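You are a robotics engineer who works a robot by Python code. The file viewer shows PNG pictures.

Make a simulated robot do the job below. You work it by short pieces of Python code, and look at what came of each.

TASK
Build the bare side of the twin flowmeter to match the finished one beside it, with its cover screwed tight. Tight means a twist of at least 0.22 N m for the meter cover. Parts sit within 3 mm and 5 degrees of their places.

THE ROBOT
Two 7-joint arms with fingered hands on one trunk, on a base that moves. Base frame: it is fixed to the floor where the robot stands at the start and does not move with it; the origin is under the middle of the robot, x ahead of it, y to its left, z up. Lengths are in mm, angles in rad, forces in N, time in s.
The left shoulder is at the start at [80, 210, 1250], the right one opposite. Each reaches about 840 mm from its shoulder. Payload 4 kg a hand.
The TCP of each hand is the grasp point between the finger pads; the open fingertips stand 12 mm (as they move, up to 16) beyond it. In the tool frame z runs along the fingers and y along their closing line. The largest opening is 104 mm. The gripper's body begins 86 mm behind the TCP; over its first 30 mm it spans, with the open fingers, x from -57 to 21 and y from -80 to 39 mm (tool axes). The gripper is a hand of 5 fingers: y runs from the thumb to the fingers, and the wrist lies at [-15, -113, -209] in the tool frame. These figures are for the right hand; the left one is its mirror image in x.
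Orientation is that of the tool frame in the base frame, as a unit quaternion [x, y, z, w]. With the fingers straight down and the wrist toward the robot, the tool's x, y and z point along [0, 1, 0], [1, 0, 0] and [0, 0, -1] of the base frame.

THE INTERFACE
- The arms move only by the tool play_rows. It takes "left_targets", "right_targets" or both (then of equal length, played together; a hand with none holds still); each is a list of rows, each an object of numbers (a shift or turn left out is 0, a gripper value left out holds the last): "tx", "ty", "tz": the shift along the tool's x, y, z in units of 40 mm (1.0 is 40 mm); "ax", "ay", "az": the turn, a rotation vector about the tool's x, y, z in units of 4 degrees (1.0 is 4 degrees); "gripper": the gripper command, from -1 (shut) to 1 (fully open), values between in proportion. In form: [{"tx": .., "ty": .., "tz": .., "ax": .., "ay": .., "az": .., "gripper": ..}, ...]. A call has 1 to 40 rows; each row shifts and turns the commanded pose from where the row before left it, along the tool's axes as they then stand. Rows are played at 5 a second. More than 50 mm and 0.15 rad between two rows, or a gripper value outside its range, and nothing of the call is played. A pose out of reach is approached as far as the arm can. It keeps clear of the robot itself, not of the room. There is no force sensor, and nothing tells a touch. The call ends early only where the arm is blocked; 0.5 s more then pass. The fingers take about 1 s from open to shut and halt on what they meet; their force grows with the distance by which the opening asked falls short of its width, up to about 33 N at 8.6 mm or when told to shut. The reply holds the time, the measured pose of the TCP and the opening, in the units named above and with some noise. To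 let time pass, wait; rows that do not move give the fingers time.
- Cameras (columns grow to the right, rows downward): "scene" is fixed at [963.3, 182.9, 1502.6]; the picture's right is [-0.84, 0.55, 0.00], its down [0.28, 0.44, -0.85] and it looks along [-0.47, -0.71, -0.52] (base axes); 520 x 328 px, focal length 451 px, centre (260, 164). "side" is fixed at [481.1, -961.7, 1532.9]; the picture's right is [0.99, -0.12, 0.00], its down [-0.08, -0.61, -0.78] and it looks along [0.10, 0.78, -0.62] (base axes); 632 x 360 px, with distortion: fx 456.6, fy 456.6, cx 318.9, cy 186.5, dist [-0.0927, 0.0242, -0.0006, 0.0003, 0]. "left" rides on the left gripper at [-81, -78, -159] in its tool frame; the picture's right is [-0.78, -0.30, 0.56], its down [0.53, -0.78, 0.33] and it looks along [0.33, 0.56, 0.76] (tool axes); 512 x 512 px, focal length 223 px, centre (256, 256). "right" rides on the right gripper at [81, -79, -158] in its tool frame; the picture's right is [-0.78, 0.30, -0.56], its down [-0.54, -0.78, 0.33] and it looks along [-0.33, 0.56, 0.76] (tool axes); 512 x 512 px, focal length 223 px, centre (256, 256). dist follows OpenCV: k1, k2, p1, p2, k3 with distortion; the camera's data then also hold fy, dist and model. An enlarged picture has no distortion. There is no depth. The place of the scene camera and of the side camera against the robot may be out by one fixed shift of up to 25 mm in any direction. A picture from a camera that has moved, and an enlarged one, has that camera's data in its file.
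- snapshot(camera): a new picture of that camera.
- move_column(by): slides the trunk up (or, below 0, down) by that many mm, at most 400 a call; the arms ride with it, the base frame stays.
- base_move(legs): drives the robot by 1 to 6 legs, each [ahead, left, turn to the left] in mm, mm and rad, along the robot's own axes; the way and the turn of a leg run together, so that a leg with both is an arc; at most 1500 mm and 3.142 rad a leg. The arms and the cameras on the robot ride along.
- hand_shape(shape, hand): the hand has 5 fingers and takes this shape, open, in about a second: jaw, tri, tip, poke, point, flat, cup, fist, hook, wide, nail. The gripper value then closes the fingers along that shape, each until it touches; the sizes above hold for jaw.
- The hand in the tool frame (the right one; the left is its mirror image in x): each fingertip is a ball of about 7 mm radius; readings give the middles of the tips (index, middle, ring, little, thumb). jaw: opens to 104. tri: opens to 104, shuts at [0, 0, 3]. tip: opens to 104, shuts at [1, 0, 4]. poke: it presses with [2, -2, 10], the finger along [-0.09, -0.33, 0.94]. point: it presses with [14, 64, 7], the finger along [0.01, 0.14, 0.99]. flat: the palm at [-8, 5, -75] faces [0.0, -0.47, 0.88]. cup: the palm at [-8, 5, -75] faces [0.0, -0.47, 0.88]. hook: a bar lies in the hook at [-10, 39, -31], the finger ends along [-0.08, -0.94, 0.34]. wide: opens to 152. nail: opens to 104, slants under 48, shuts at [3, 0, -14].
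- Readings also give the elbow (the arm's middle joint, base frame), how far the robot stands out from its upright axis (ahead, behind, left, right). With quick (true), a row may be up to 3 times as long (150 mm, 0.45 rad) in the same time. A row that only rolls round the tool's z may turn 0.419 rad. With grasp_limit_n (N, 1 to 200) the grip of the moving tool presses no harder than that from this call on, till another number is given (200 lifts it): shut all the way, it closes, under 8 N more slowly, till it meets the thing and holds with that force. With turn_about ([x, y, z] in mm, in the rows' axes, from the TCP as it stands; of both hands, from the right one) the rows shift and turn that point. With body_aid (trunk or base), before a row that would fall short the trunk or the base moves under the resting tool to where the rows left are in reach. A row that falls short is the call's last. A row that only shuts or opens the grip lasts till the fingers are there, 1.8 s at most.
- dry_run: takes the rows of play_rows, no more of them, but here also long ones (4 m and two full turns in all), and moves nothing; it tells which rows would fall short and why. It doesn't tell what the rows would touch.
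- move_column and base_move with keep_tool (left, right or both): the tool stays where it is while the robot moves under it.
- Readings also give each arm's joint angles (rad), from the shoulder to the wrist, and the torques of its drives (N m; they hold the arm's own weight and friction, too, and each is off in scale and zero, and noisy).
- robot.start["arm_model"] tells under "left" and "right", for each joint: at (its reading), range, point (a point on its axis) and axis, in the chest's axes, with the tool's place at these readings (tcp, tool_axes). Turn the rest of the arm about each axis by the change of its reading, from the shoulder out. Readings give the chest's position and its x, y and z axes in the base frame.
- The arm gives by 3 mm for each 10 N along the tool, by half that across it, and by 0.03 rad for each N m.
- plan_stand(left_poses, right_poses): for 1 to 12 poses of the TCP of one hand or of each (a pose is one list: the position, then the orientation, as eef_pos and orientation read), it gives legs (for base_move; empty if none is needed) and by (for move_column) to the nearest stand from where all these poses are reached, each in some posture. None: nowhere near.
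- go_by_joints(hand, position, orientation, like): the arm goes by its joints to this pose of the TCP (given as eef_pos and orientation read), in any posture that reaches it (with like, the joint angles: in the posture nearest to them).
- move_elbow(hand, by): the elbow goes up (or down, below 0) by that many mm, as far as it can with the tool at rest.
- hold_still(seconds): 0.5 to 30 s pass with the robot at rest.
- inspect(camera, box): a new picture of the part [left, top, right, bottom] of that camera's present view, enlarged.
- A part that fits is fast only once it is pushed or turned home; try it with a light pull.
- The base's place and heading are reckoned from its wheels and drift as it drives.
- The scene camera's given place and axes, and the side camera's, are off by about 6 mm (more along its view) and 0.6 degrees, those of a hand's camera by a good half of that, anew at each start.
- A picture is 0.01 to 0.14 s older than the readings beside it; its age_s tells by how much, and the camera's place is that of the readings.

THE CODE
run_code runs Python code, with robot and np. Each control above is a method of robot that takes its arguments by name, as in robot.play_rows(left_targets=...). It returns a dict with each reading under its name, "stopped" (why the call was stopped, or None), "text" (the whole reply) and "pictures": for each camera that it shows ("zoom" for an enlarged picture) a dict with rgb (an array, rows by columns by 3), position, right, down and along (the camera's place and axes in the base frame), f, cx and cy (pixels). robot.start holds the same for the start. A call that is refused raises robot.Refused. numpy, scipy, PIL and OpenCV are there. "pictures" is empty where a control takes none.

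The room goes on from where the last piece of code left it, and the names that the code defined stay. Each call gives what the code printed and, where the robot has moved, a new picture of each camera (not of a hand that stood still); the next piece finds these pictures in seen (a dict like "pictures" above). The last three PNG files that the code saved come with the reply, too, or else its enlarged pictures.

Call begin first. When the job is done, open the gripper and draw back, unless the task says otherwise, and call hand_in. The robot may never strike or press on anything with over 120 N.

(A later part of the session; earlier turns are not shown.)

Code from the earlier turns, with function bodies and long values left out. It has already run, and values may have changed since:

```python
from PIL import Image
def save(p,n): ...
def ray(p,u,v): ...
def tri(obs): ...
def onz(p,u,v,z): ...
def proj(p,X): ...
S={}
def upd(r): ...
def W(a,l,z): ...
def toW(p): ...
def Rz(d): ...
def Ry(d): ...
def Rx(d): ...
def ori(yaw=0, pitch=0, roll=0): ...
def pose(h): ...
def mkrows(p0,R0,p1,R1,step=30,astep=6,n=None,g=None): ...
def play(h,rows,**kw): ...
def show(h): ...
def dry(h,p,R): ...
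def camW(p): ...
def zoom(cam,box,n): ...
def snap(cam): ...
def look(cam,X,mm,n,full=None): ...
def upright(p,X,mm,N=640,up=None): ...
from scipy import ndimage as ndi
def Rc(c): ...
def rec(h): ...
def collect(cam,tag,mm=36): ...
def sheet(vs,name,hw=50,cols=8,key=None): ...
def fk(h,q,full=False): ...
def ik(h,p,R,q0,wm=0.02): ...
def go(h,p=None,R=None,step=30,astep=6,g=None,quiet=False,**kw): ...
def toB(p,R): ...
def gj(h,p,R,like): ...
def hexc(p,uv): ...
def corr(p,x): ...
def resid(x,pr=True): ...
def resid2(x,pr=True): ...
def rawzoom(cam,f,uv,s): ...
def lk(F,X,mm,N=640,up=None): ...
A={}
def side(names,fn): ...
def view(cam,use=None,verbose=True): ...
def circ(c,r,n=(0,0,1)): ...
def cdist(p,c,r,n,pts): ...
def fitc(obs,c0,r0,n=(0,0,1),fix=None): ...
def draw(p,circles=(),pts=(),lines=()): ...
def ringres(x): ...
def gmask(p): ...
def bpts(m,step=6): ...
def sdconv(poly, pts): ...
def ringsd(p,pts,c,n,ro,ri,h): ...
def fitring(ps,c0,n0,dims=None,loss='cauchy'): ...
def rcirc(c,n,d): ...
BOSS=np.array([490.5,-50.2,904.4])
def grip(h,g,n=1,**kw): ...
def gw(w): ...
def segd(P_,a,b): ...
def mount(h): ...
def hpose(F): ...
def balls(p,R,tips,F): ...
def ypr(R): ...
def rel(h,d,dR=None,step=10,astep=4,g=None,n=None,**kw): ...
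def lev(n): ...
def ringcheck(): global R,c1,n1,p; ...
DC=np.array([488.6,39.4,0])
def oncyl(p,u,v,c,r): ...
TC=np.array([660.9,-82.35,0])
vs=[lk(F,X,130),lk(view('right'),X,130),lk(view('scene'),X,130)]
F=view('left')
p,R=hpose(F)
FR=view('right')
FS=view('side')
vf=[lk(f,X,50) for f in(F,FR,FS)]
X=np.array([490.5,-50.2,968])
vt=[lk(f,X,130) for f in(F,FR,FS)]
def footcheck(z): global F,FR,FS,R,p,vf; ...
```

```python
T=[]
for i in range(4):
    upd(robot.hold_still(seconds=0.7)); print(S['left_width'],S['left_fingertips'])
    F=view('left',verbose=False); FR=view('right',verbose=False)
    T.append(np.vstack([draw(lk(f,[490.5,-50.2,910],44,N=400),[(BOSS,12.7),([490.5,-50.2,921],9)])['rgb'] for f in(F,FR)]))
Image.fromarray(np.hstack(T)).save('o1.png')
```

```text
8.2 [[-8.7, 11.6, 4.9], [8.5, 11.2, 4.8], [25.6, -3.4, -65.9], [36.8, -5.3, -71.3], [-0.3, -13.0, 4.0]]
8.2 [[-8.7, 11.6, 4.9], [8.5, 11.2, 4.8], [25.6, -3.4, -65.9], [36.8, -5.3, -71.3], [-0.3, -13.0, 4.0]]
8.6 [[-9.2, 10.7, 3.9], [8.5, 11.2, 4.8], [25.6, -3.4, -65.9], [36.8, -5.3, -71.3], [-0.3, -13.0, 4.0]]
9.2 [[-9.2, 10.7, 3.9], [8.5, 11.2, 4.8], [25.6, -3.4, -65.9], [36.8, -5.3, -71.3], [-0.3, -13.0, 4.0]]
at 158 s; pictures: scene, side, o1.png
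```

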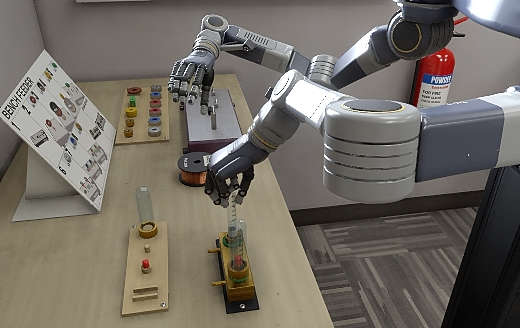

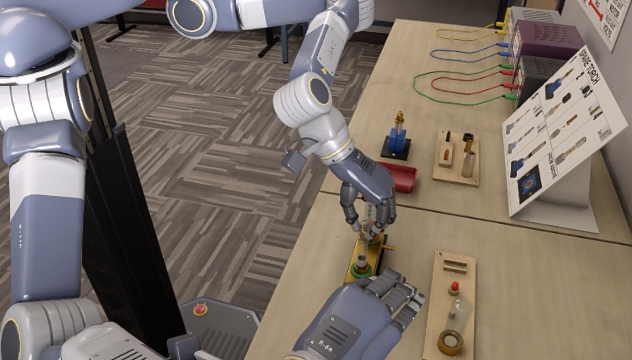

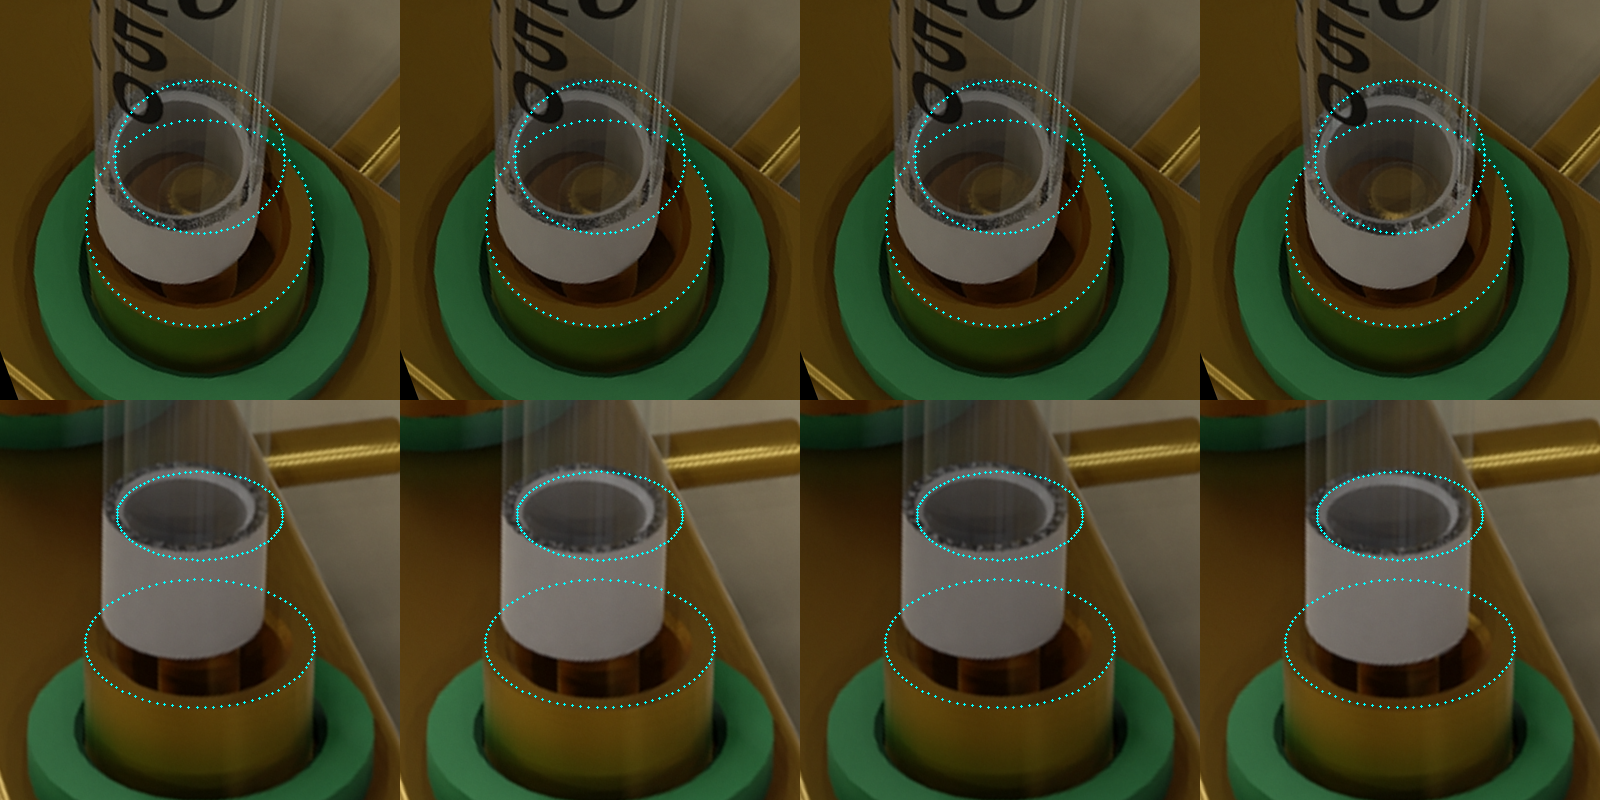

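```python
rel('left',[0.9,-1.0,-1],n=2); upd(robot.hold_still(seconds=0.5)); footcheck(906)
```

```text
left reg ['s1', 's2'] [-0.36 -0.14  0.11  0.02 -0.06  0.11] res [-0.03 -0.03  0.02  0.03]
[490.7 -51.6 995.1] [-4.57 -0.02  0.17]
at 159 s; pictures: scene, side, o1.png
```

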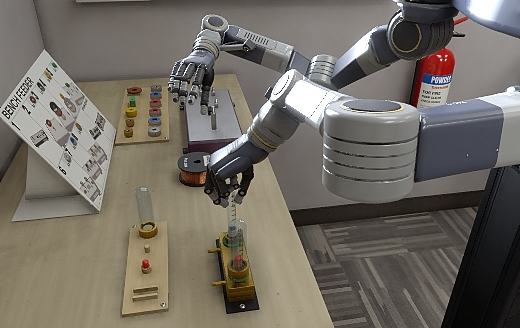

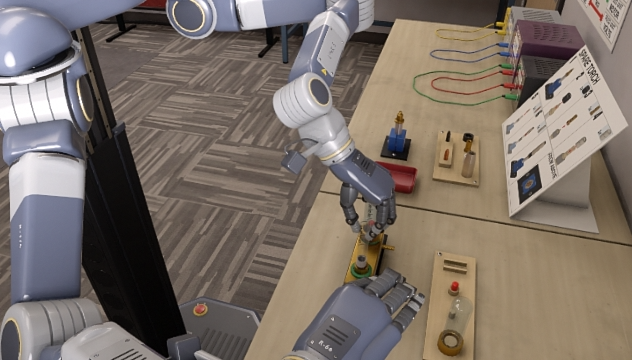

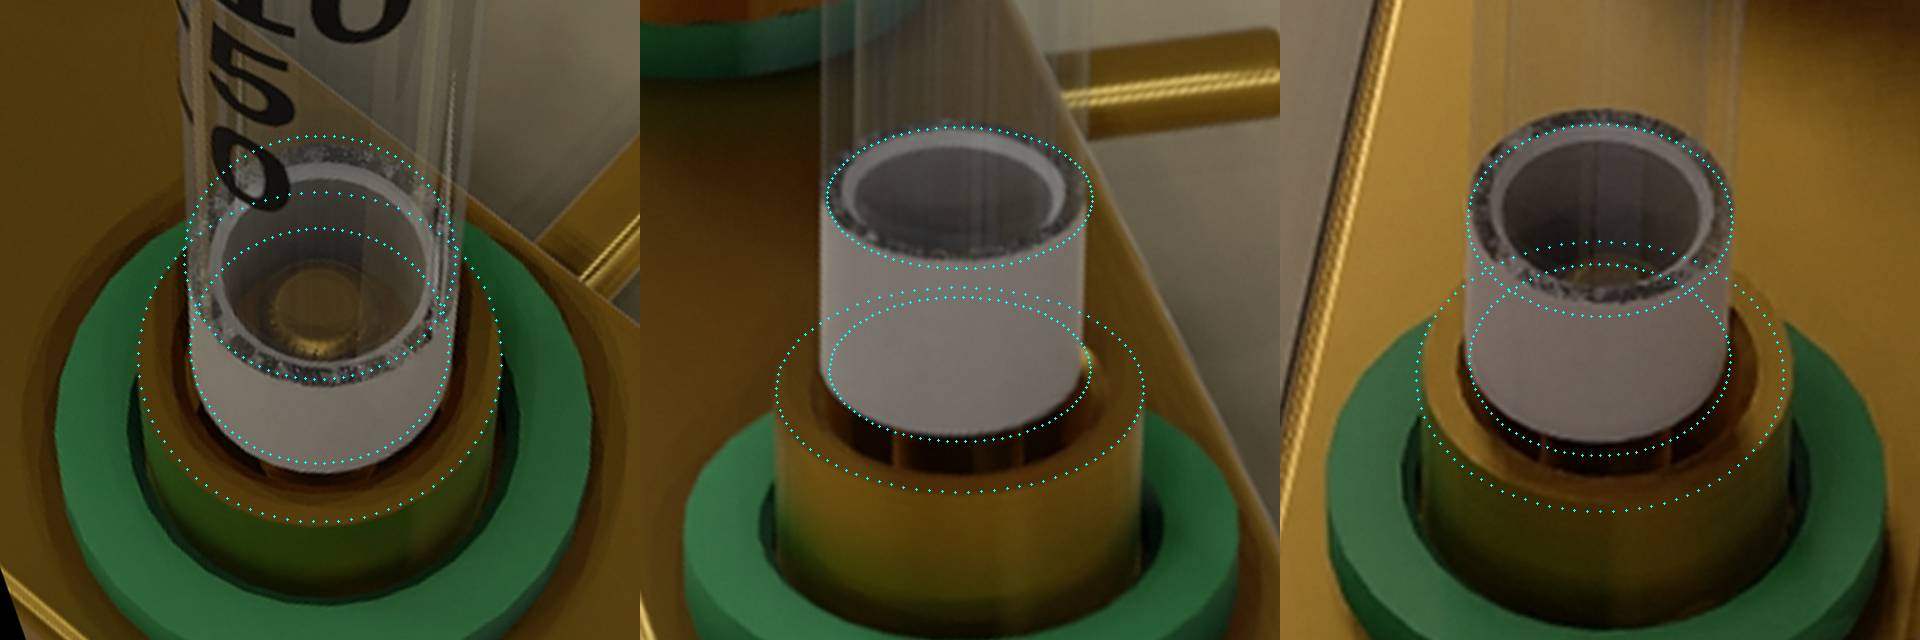

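```python
rel('left',[0.4,0.4,-2],n=2); rel('left',[0,0,-5],step=1.7); upd(robot.hold_still(seconds=0.5)); show('left'); footcheck(899.5)
```

```text
left W [492.3 -51.8 990.5] ypr [-4.47  0.26 -0.02] w 9.6 q [0.119, 1.604, -1.791, 1.625, 0.922, -1.304, 1.587] elb [ 375.  268. 1267.]
left reg ['s1', 's2', 's4'] [ 0.42 -1.24 -0.01  0.04  0.03  0.09] res [-0.04  0.01  0.08  0.02 -0.01 -0.05]
[491.9 -51.8 990.8] [-4.62  0.19  0.06]
at 161 s; pictures: scene, left, side, o1.png
```

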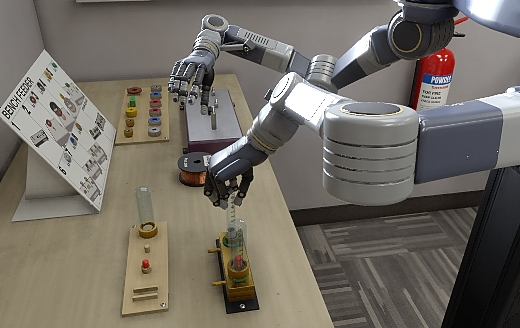

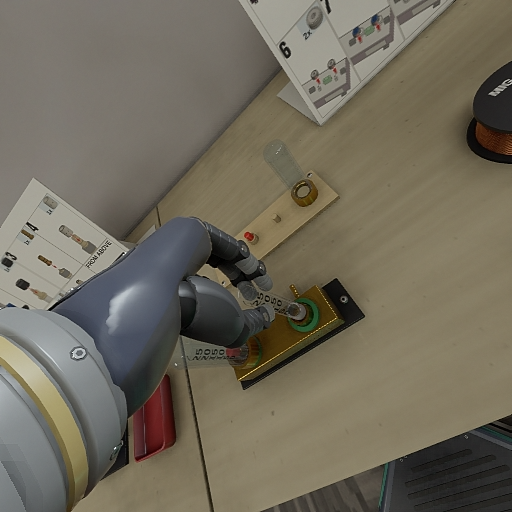

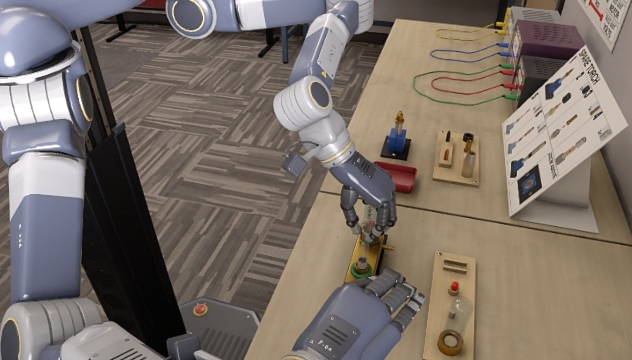

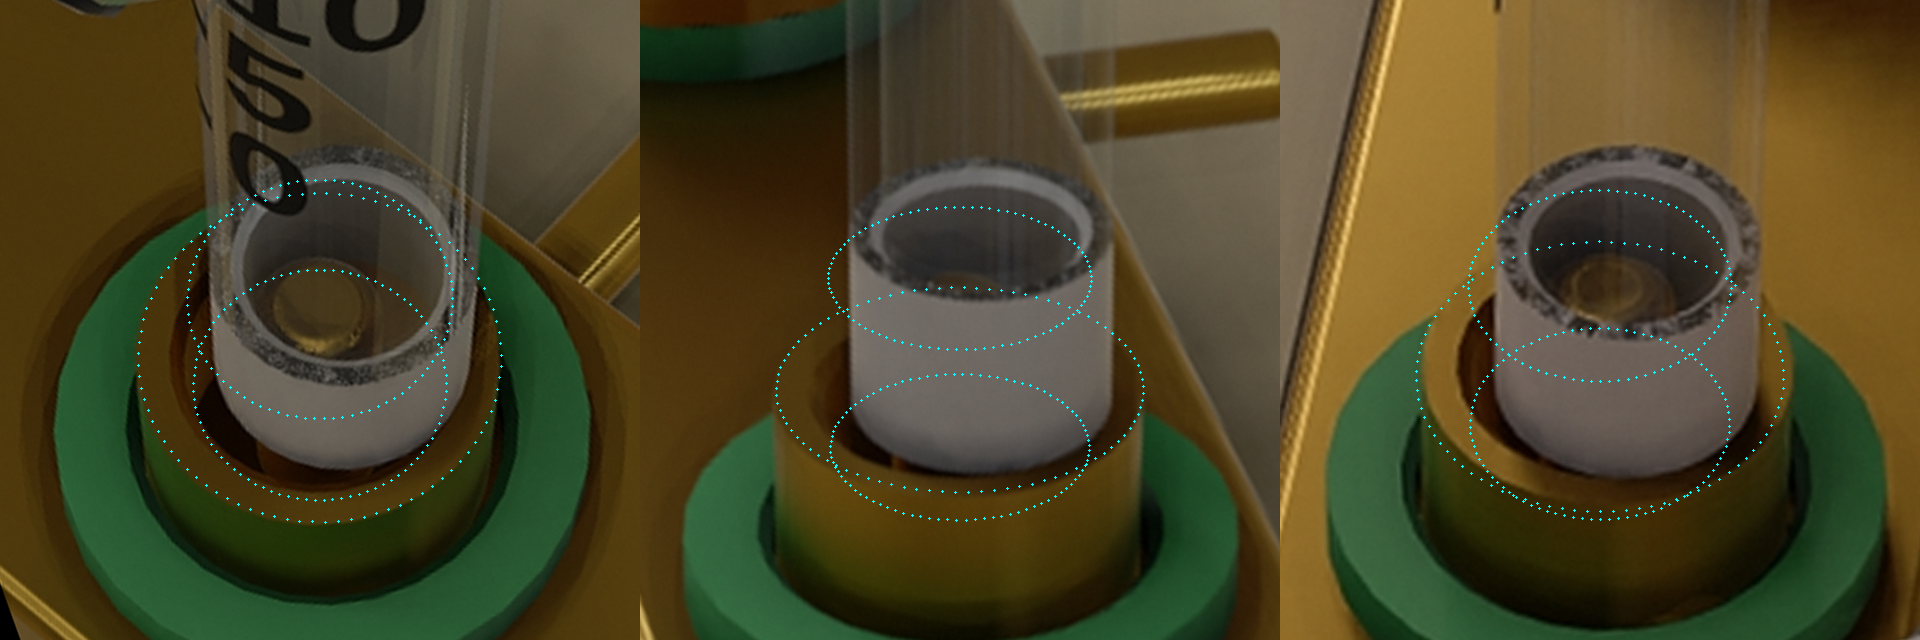

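```python
rel('left',[0,0,2],n=2); rel('left',[-1.5,0.6,0],n=3); upd(robot.hold_still(seconds=0.5)); show('left'); footcheck(903)
```

```text
left W [489.5 -50.1 990.9] ypr [-4.53 -0.    0.  ] w 9.6 q [0.122, 1.604, -1.787, 1.635, 0.923, -1.309, 1.588] elb [ 375.  268. 1263.]
left reg ['s1', 's2', 's4'] [-0.11 -0.94 -0.21  0.05 -0.02  0.04] res [-0.05  0.01  0.05  0.   -0.01 -0.04]
[490.  -50.7 991.1] [-4.6   0.04  0.13]
at 163 s; pictures: scene, side, o1.png
```

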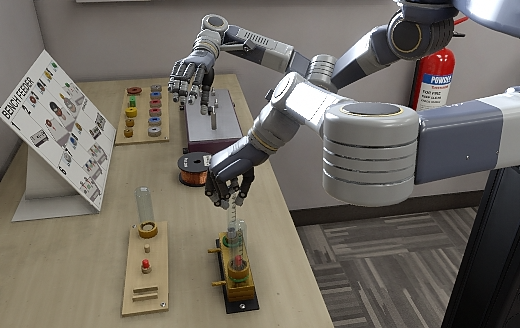

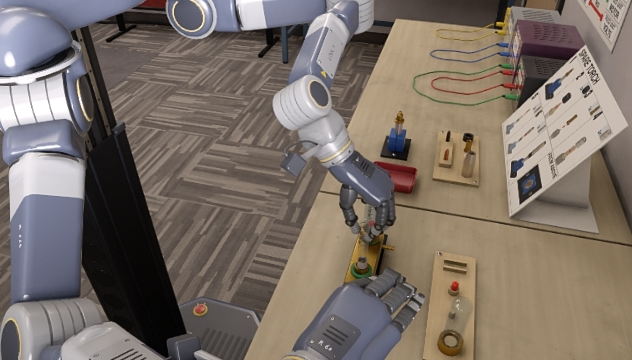

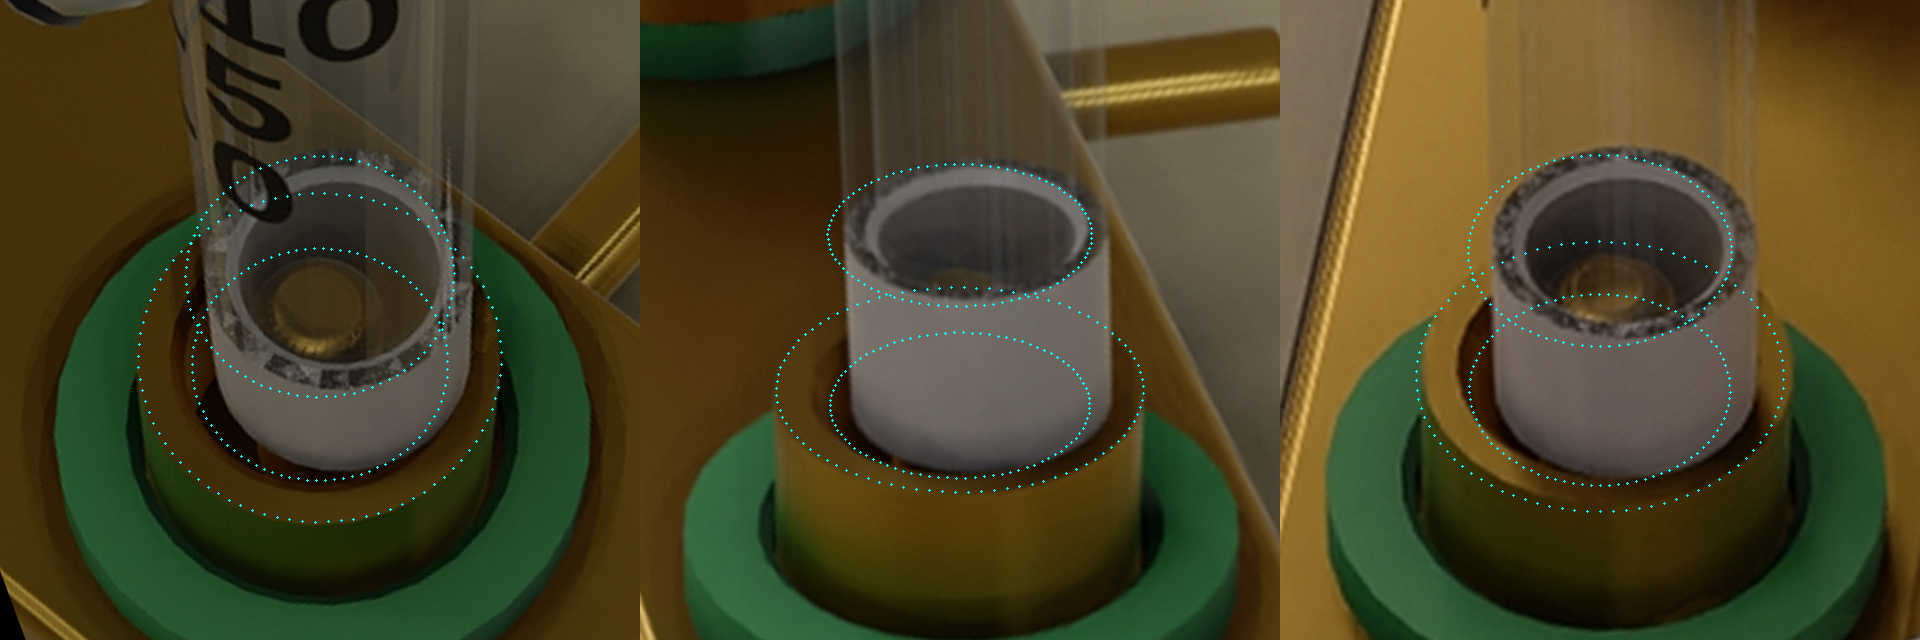

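```python
rel('left',[-0.3,0,2.8],n=2); upd(robot.hold_still(seconds=0.5)); show('left'); footcheck(905.5)
```

```text
left W [489.7 -50.9 992.6] ypr [-4.47  0.06  0.1 ] w 9.7 q [0.124, 1.607, -1.784, 1.635, 0.927, -1.312, 1.585] elb [ 374.  272. 1268.]
left reg ['s1', 's2'] [-0.13 -0.08 -0.31  0.02 -0.02  0.06] res [-0.04 -0.    0.03  0.  ]
[490.2 -50.6 992.8] [-4.58 -0.03  0.14]
at 165 s; pictures: scene, side, o1.png
```

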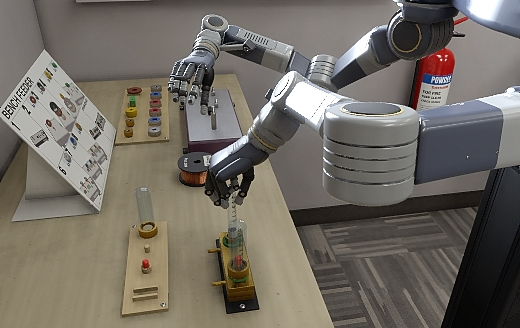

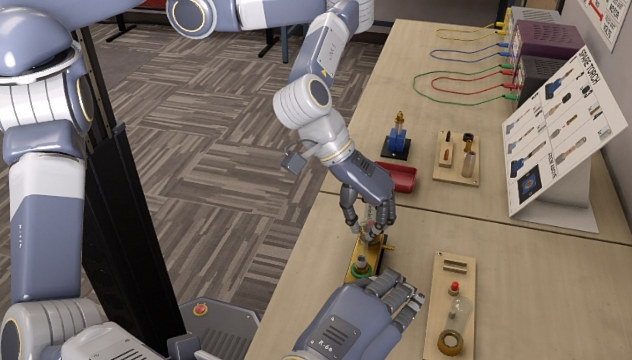

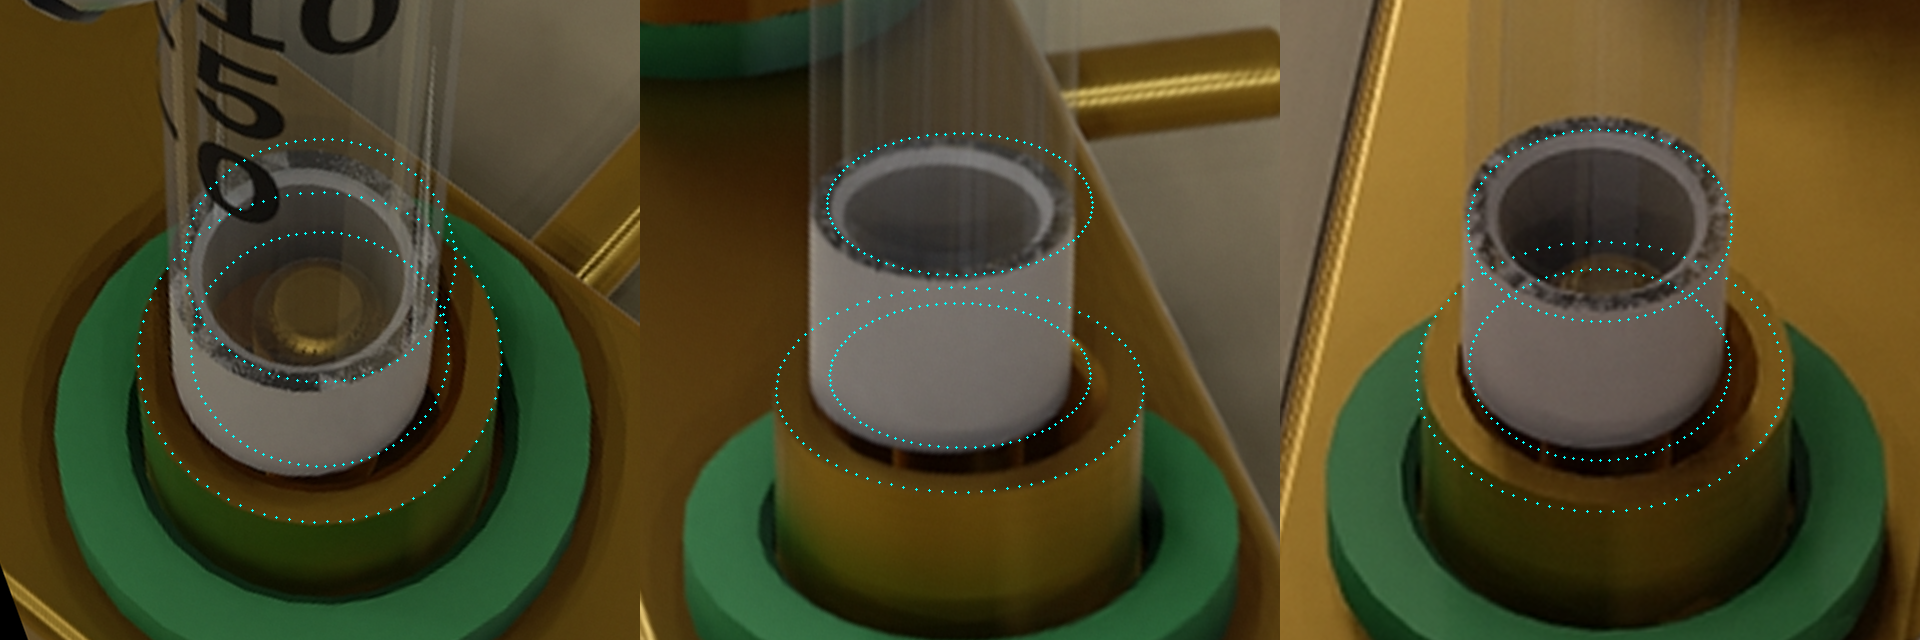

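```python
rel('left',[0.7,-0.55,-0.5],n=1); rel('left',[0,0,-3.5],n=3); upd(robot.hold_still(seconds=0.5)); show('left'); footcheck(901.5)
```

```text
left W [490.4 -50.5 988.3] ypr [-4.47  0.06  0.1 ] w 9.8 q [0.117, 1.611, -1.799, 1.628, 0.93, -1.299, 1.593] elb [ 374.  266. 1268.]
left reg ['s1', 's2'] [ 0.01  0.09 -0.12 -0.01 -0.01  0.08] res [-0.03 -0.01  0.03  0.01]
[491.  -51.6 988.5] [-4.56  0.03  0.2 ]
at 167 s; pictures: scene, left, side, o1.png
```

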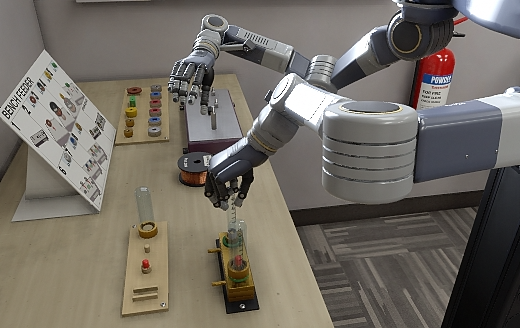

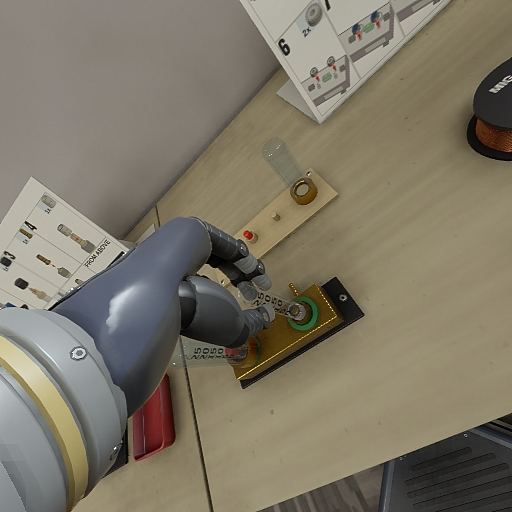

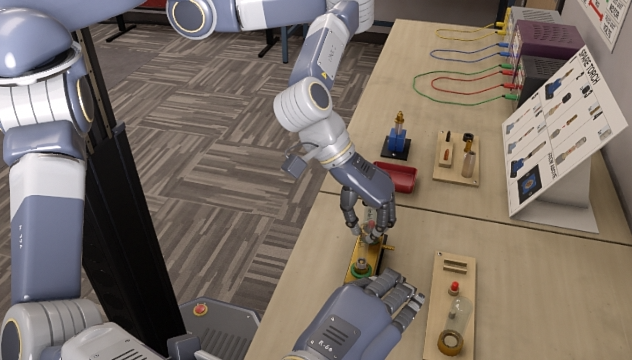

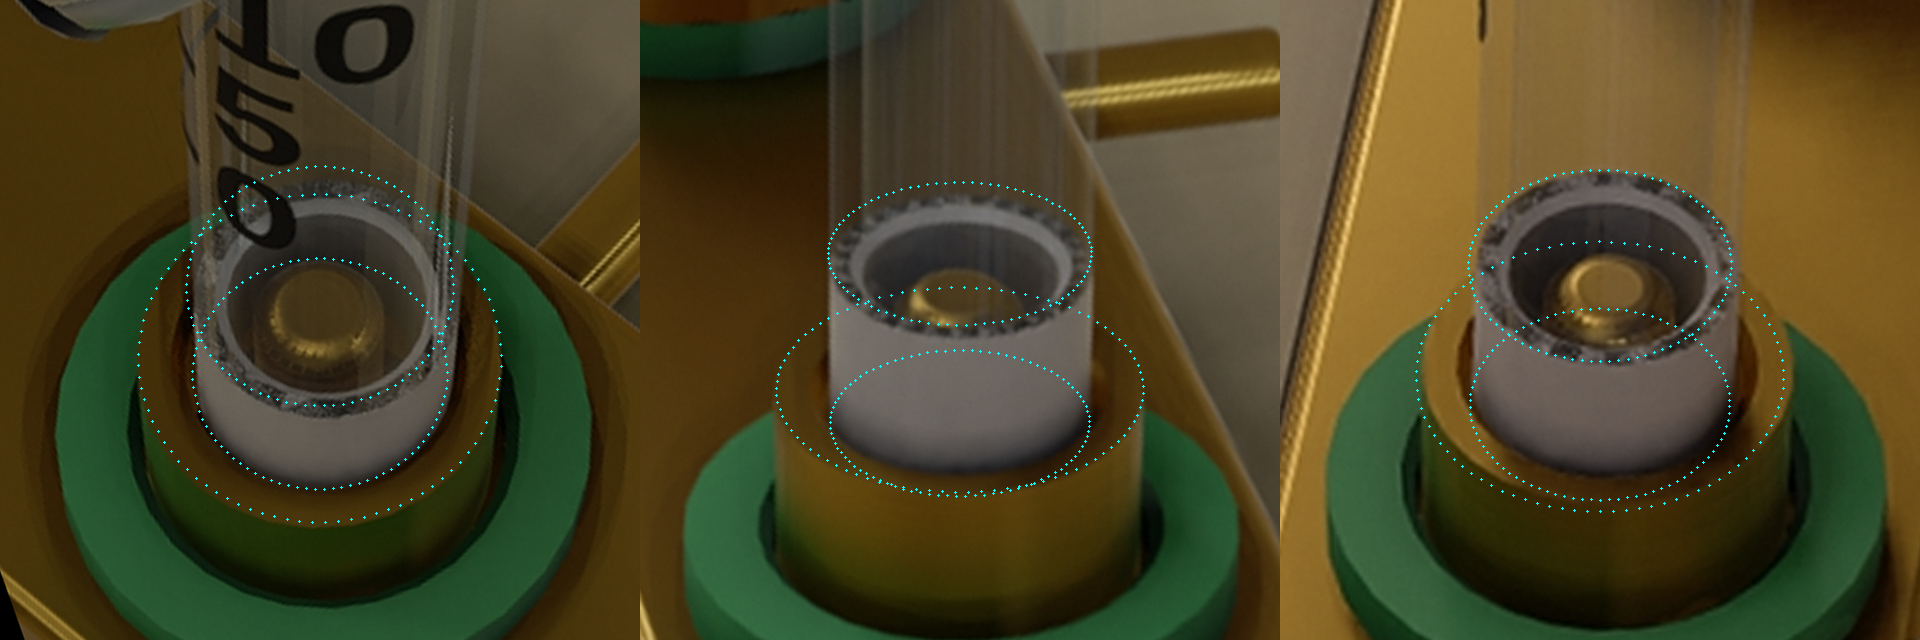

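```python
rel('left',[0,0.3,-13.5],step=2); upd(robot.hold_still(seconds=0.5)); show('left'); footcheck(888.7)
B0=np.array([490.5,-50.2,0])
vt=[lk(f,B0+[0,0,945],120,N=800) for f in(F,FR)]
def arc(c,z,a0,a1,r=8.9): return [np.array([c[0]+r*np.cos(t),c[1]+r*np.sin(t),z]) for t in np.radians(np.linspace(a0,a1,8))]
side([draw(x,[(B0+[0,0,993.7],9)]) for x in vt],'o2.png')
```

```text
left W [490.5 -50.8 974.3] ypr [-4.47  0.06  0.1 ] w 10.3 q [0.115, 1.581, -1.819, 1.621, 0.895, -1.286, 1.607] elb [ 375.  266. 1256.]
left reg ['s1', 's2', 's4'] [ 0.   -0.48 -0.24  0.02 -0.03  0.03] res [-0.05 -0.01  0.03  0.02  0.03 -0.03]
[490.6 -51.2 975.6] [-4.58 -0.03  0.12]
at 169 s; pictures: scene, left, side, o1.png, o2.png
```

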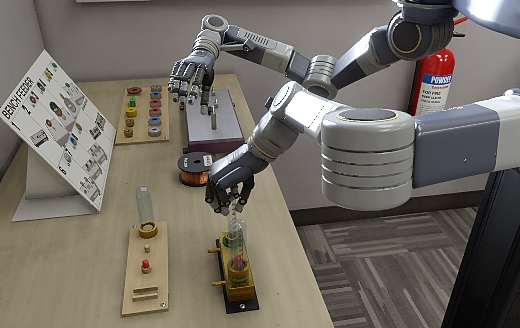

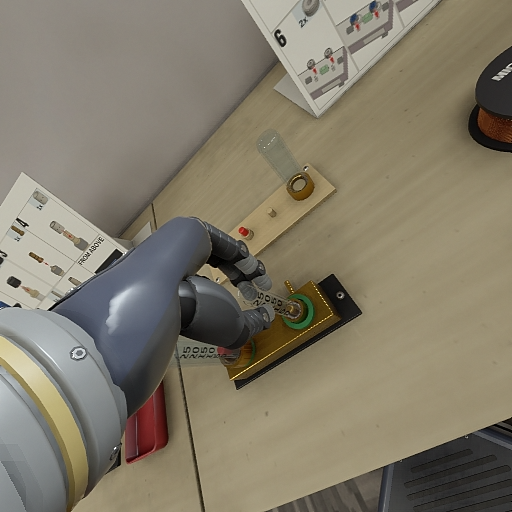

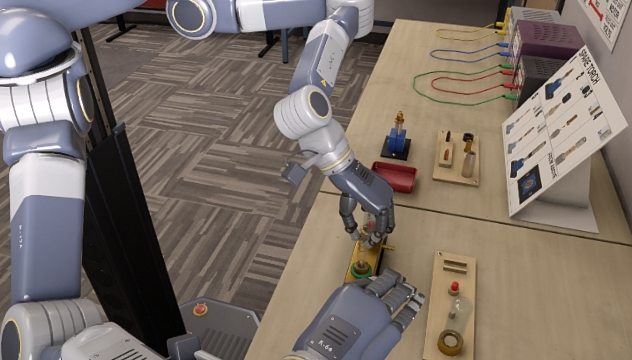

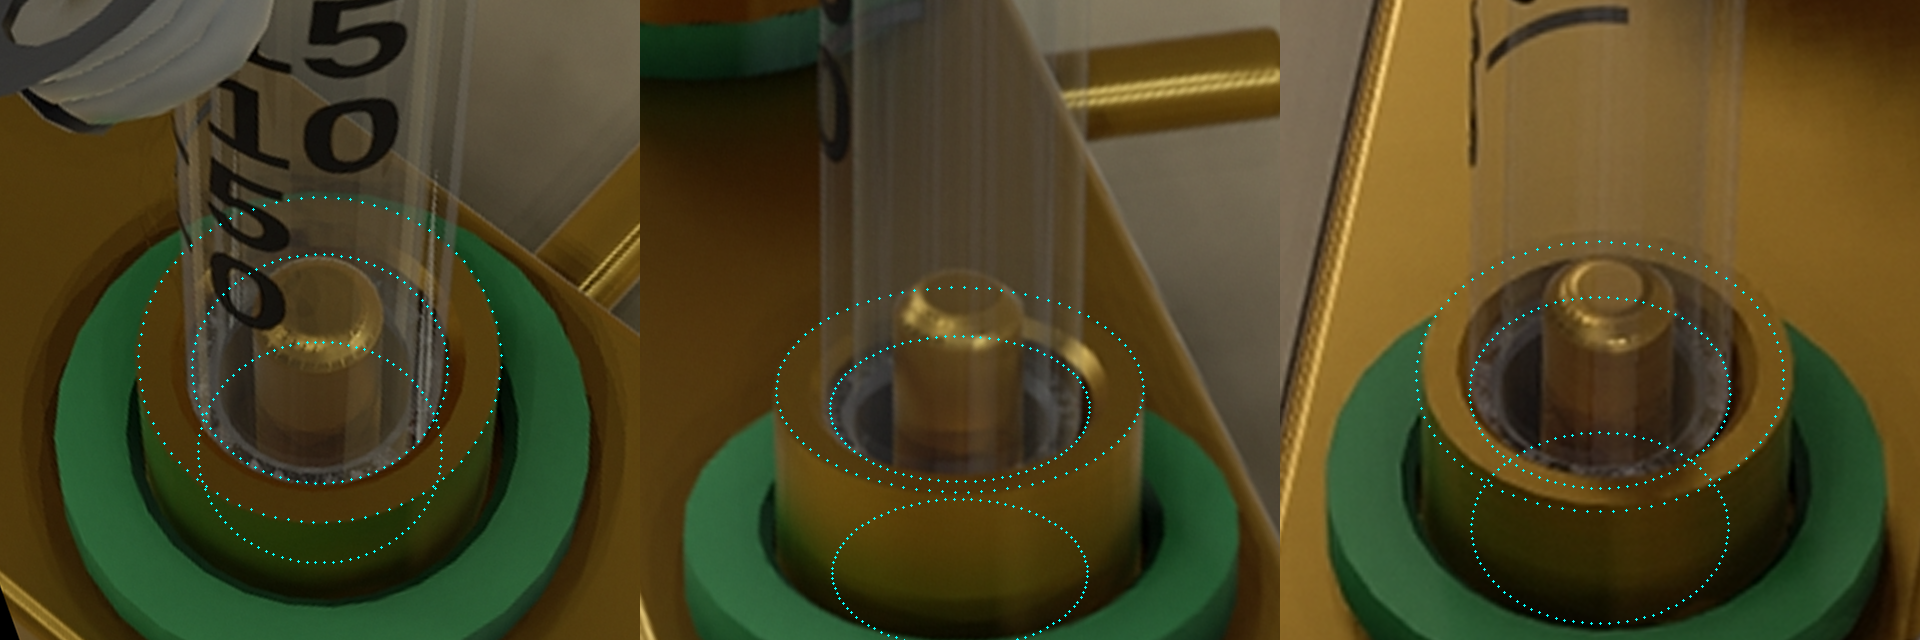

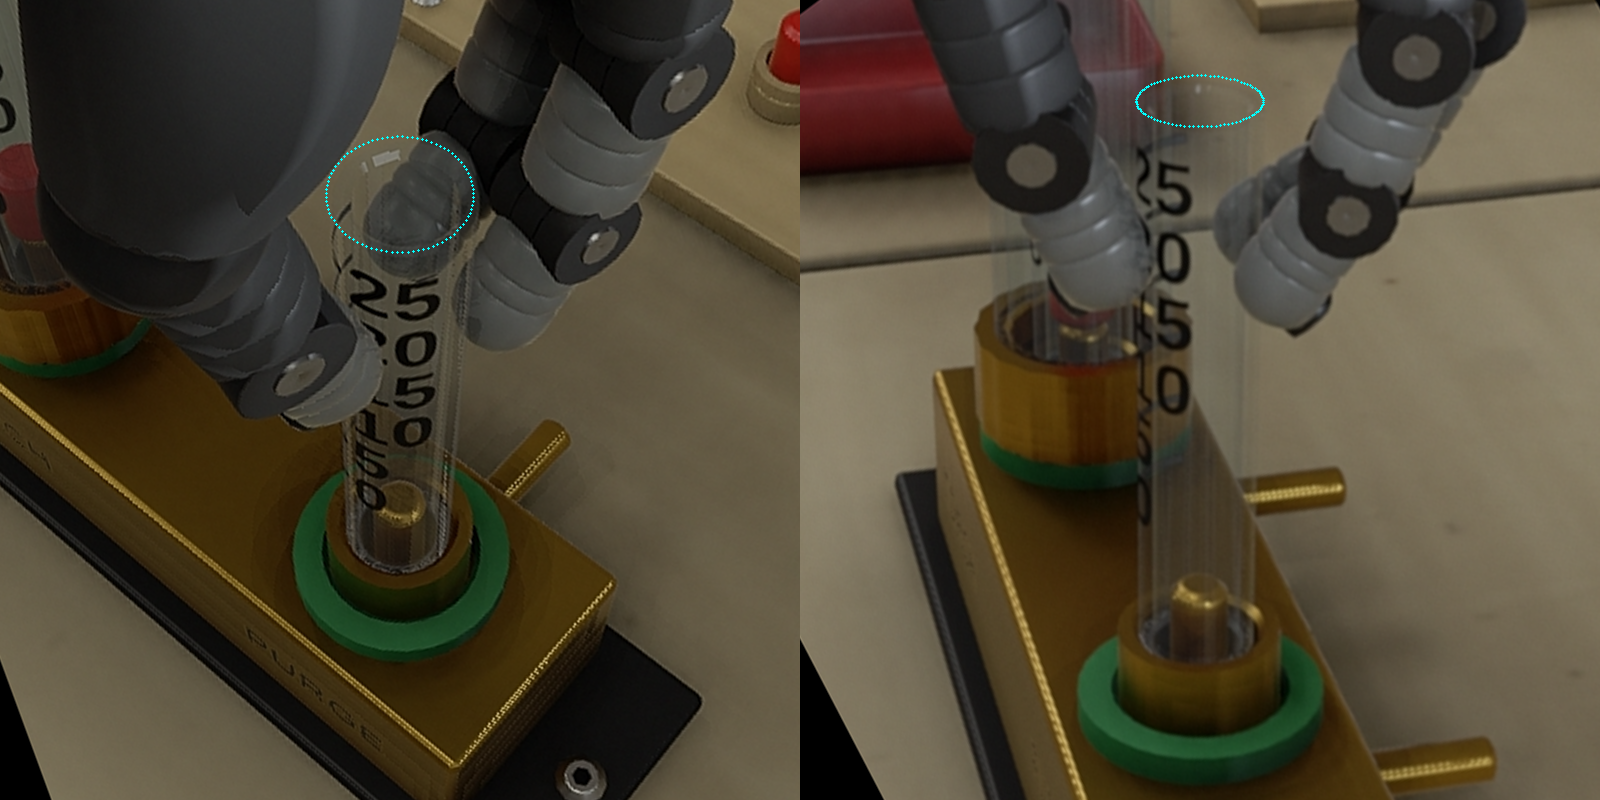

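```python
print('new L',oncyl(vt[0],412,430,B0+[-.2,.1,0],9),'R',oncyl(vt[1],373,390,B0+[-.5,0,0],9),'done',oncyl(A['d4'],382,397,[488.9,39.5],9))
grip('left',gw(42),3)
rel('left',[0,0,70],step=10); 
go('left',[485,30,1085],ori(-15,30)); upd(robot.hold_still(seconds=0.5))
F=view('left'); FR=view('right')
vt=[lk(f,B0+[0,0,945],120,N=800) for f in(F,FR)]
side([draw(x,[(B0+[0,0,993.7],9)]) for x in vt],'o2.png')
```

```text
new L (234.2, 951.4) R (234.8, 951.4) done (238.1, 952.3)
left W [ 483.4   31.  1083.2] ypr [-14.96  30.18  -0.34] w 42.5 q [0.55, 1.735, -1.869, 2.187, 0.281, -1.246, 1.819] elb [ 323.  384. 1309.]
left reg ['s1', 's2', 's4'] [-0.15  0.53 -0.26 -0.05 -0.05 -0.04] res [ 0.02  0.01 -0.05 -0.03  0.02  0.03]
right reg ['s1', 's2', 's4'] [ 0.23 -0.06 -2.69 -0.02 -0.07  0.04] res [-0.08 -0.03  0.06  0.14  0.03 -0.07]
at 175 s; pictures: scene, left, side, o2.png
```

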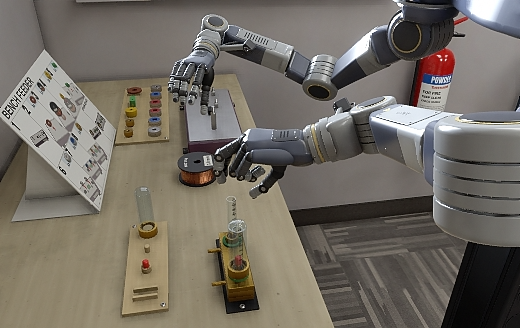

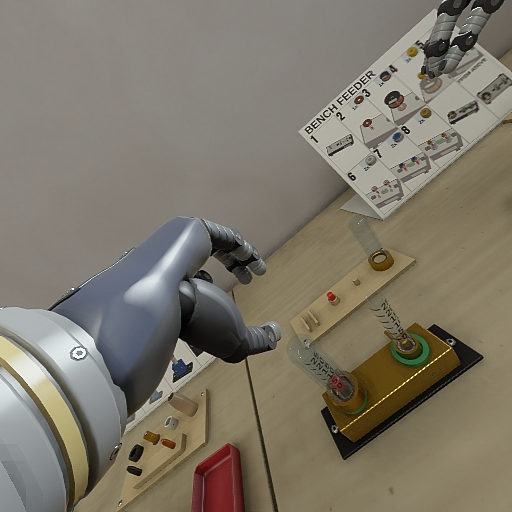

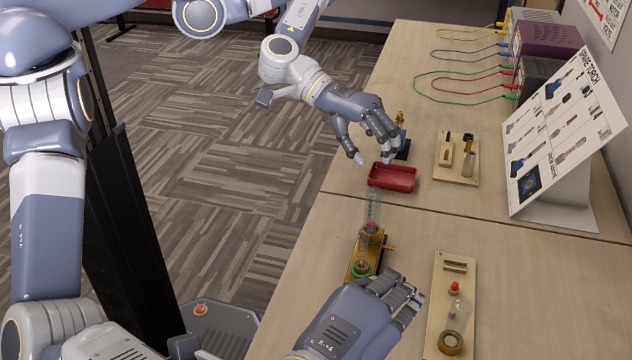

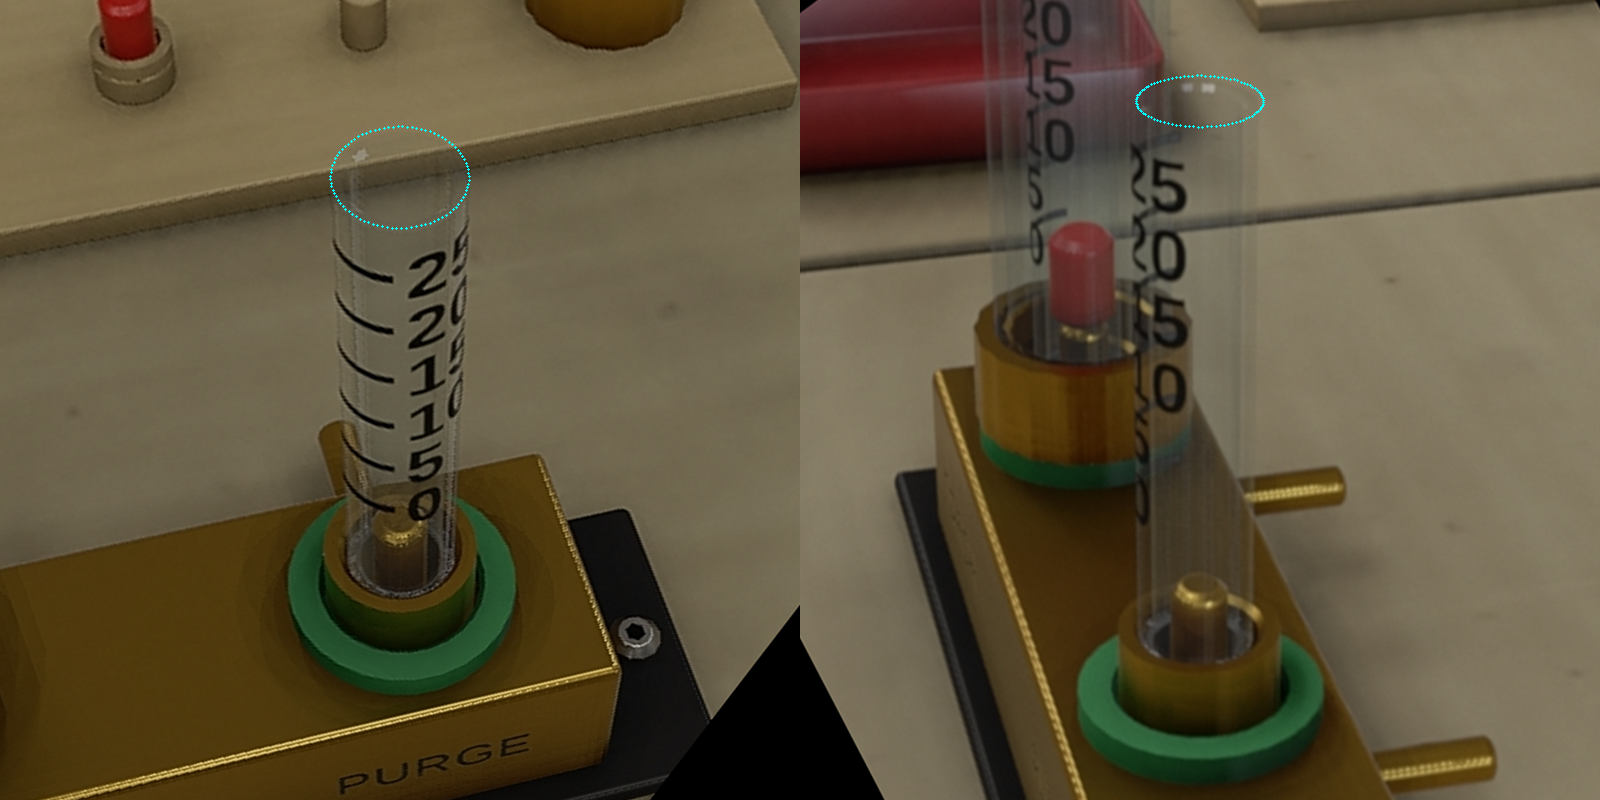

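```python
print([oncyl(vt[0],u,v,B0+[-.7,0,0],9) for u,v in[(392,279),(393,331),(393,380),(394,426),(394,469),(394,510)]])
print([oncyl(A['d3'],u,v,[488.9,39.5],9) for u,v in[(391,293),(391,340),(392,384),(392,425),(393,463),(393,500)]])
def enh(p,k=4):
    q=dict(p); im=p['rgb'].astype(float); g=ndi.gaussian_filter(im,(1.2,1.2,0)); b=ndi.gaussian_filter(im,(25,25,0))
    q['rgb']=np.clip(120+k*(g-b),0,255).astype(np.uint8); return q
FS=view('side');FC=view('scene')
vm=[lk(f,B0+[0,0,992],40) for f in(F,FR,FC)]
side([draw(enh(x),[(B0+[0,0,993.7],9)]) for x in vm],'o1.png')
vd=lk(F,DC+[0,0,945],120,N=800); side([vd],'o2.png')
```

```text
[(158.7, 984.4), (159.4, 973.5), (159.2, 962.6), (159.9, 951.6), (159.7, 940.7), (159.6, 929.7)]
[(161.9, 984.5), (161.7, 973.5), (162.4, 962.6), (162.2, 951.8), (163.0, 941.2), (162.8, 930.2)]
side no screws
scene no screws
at 175 s; pictures: o1.png, o2.png
```

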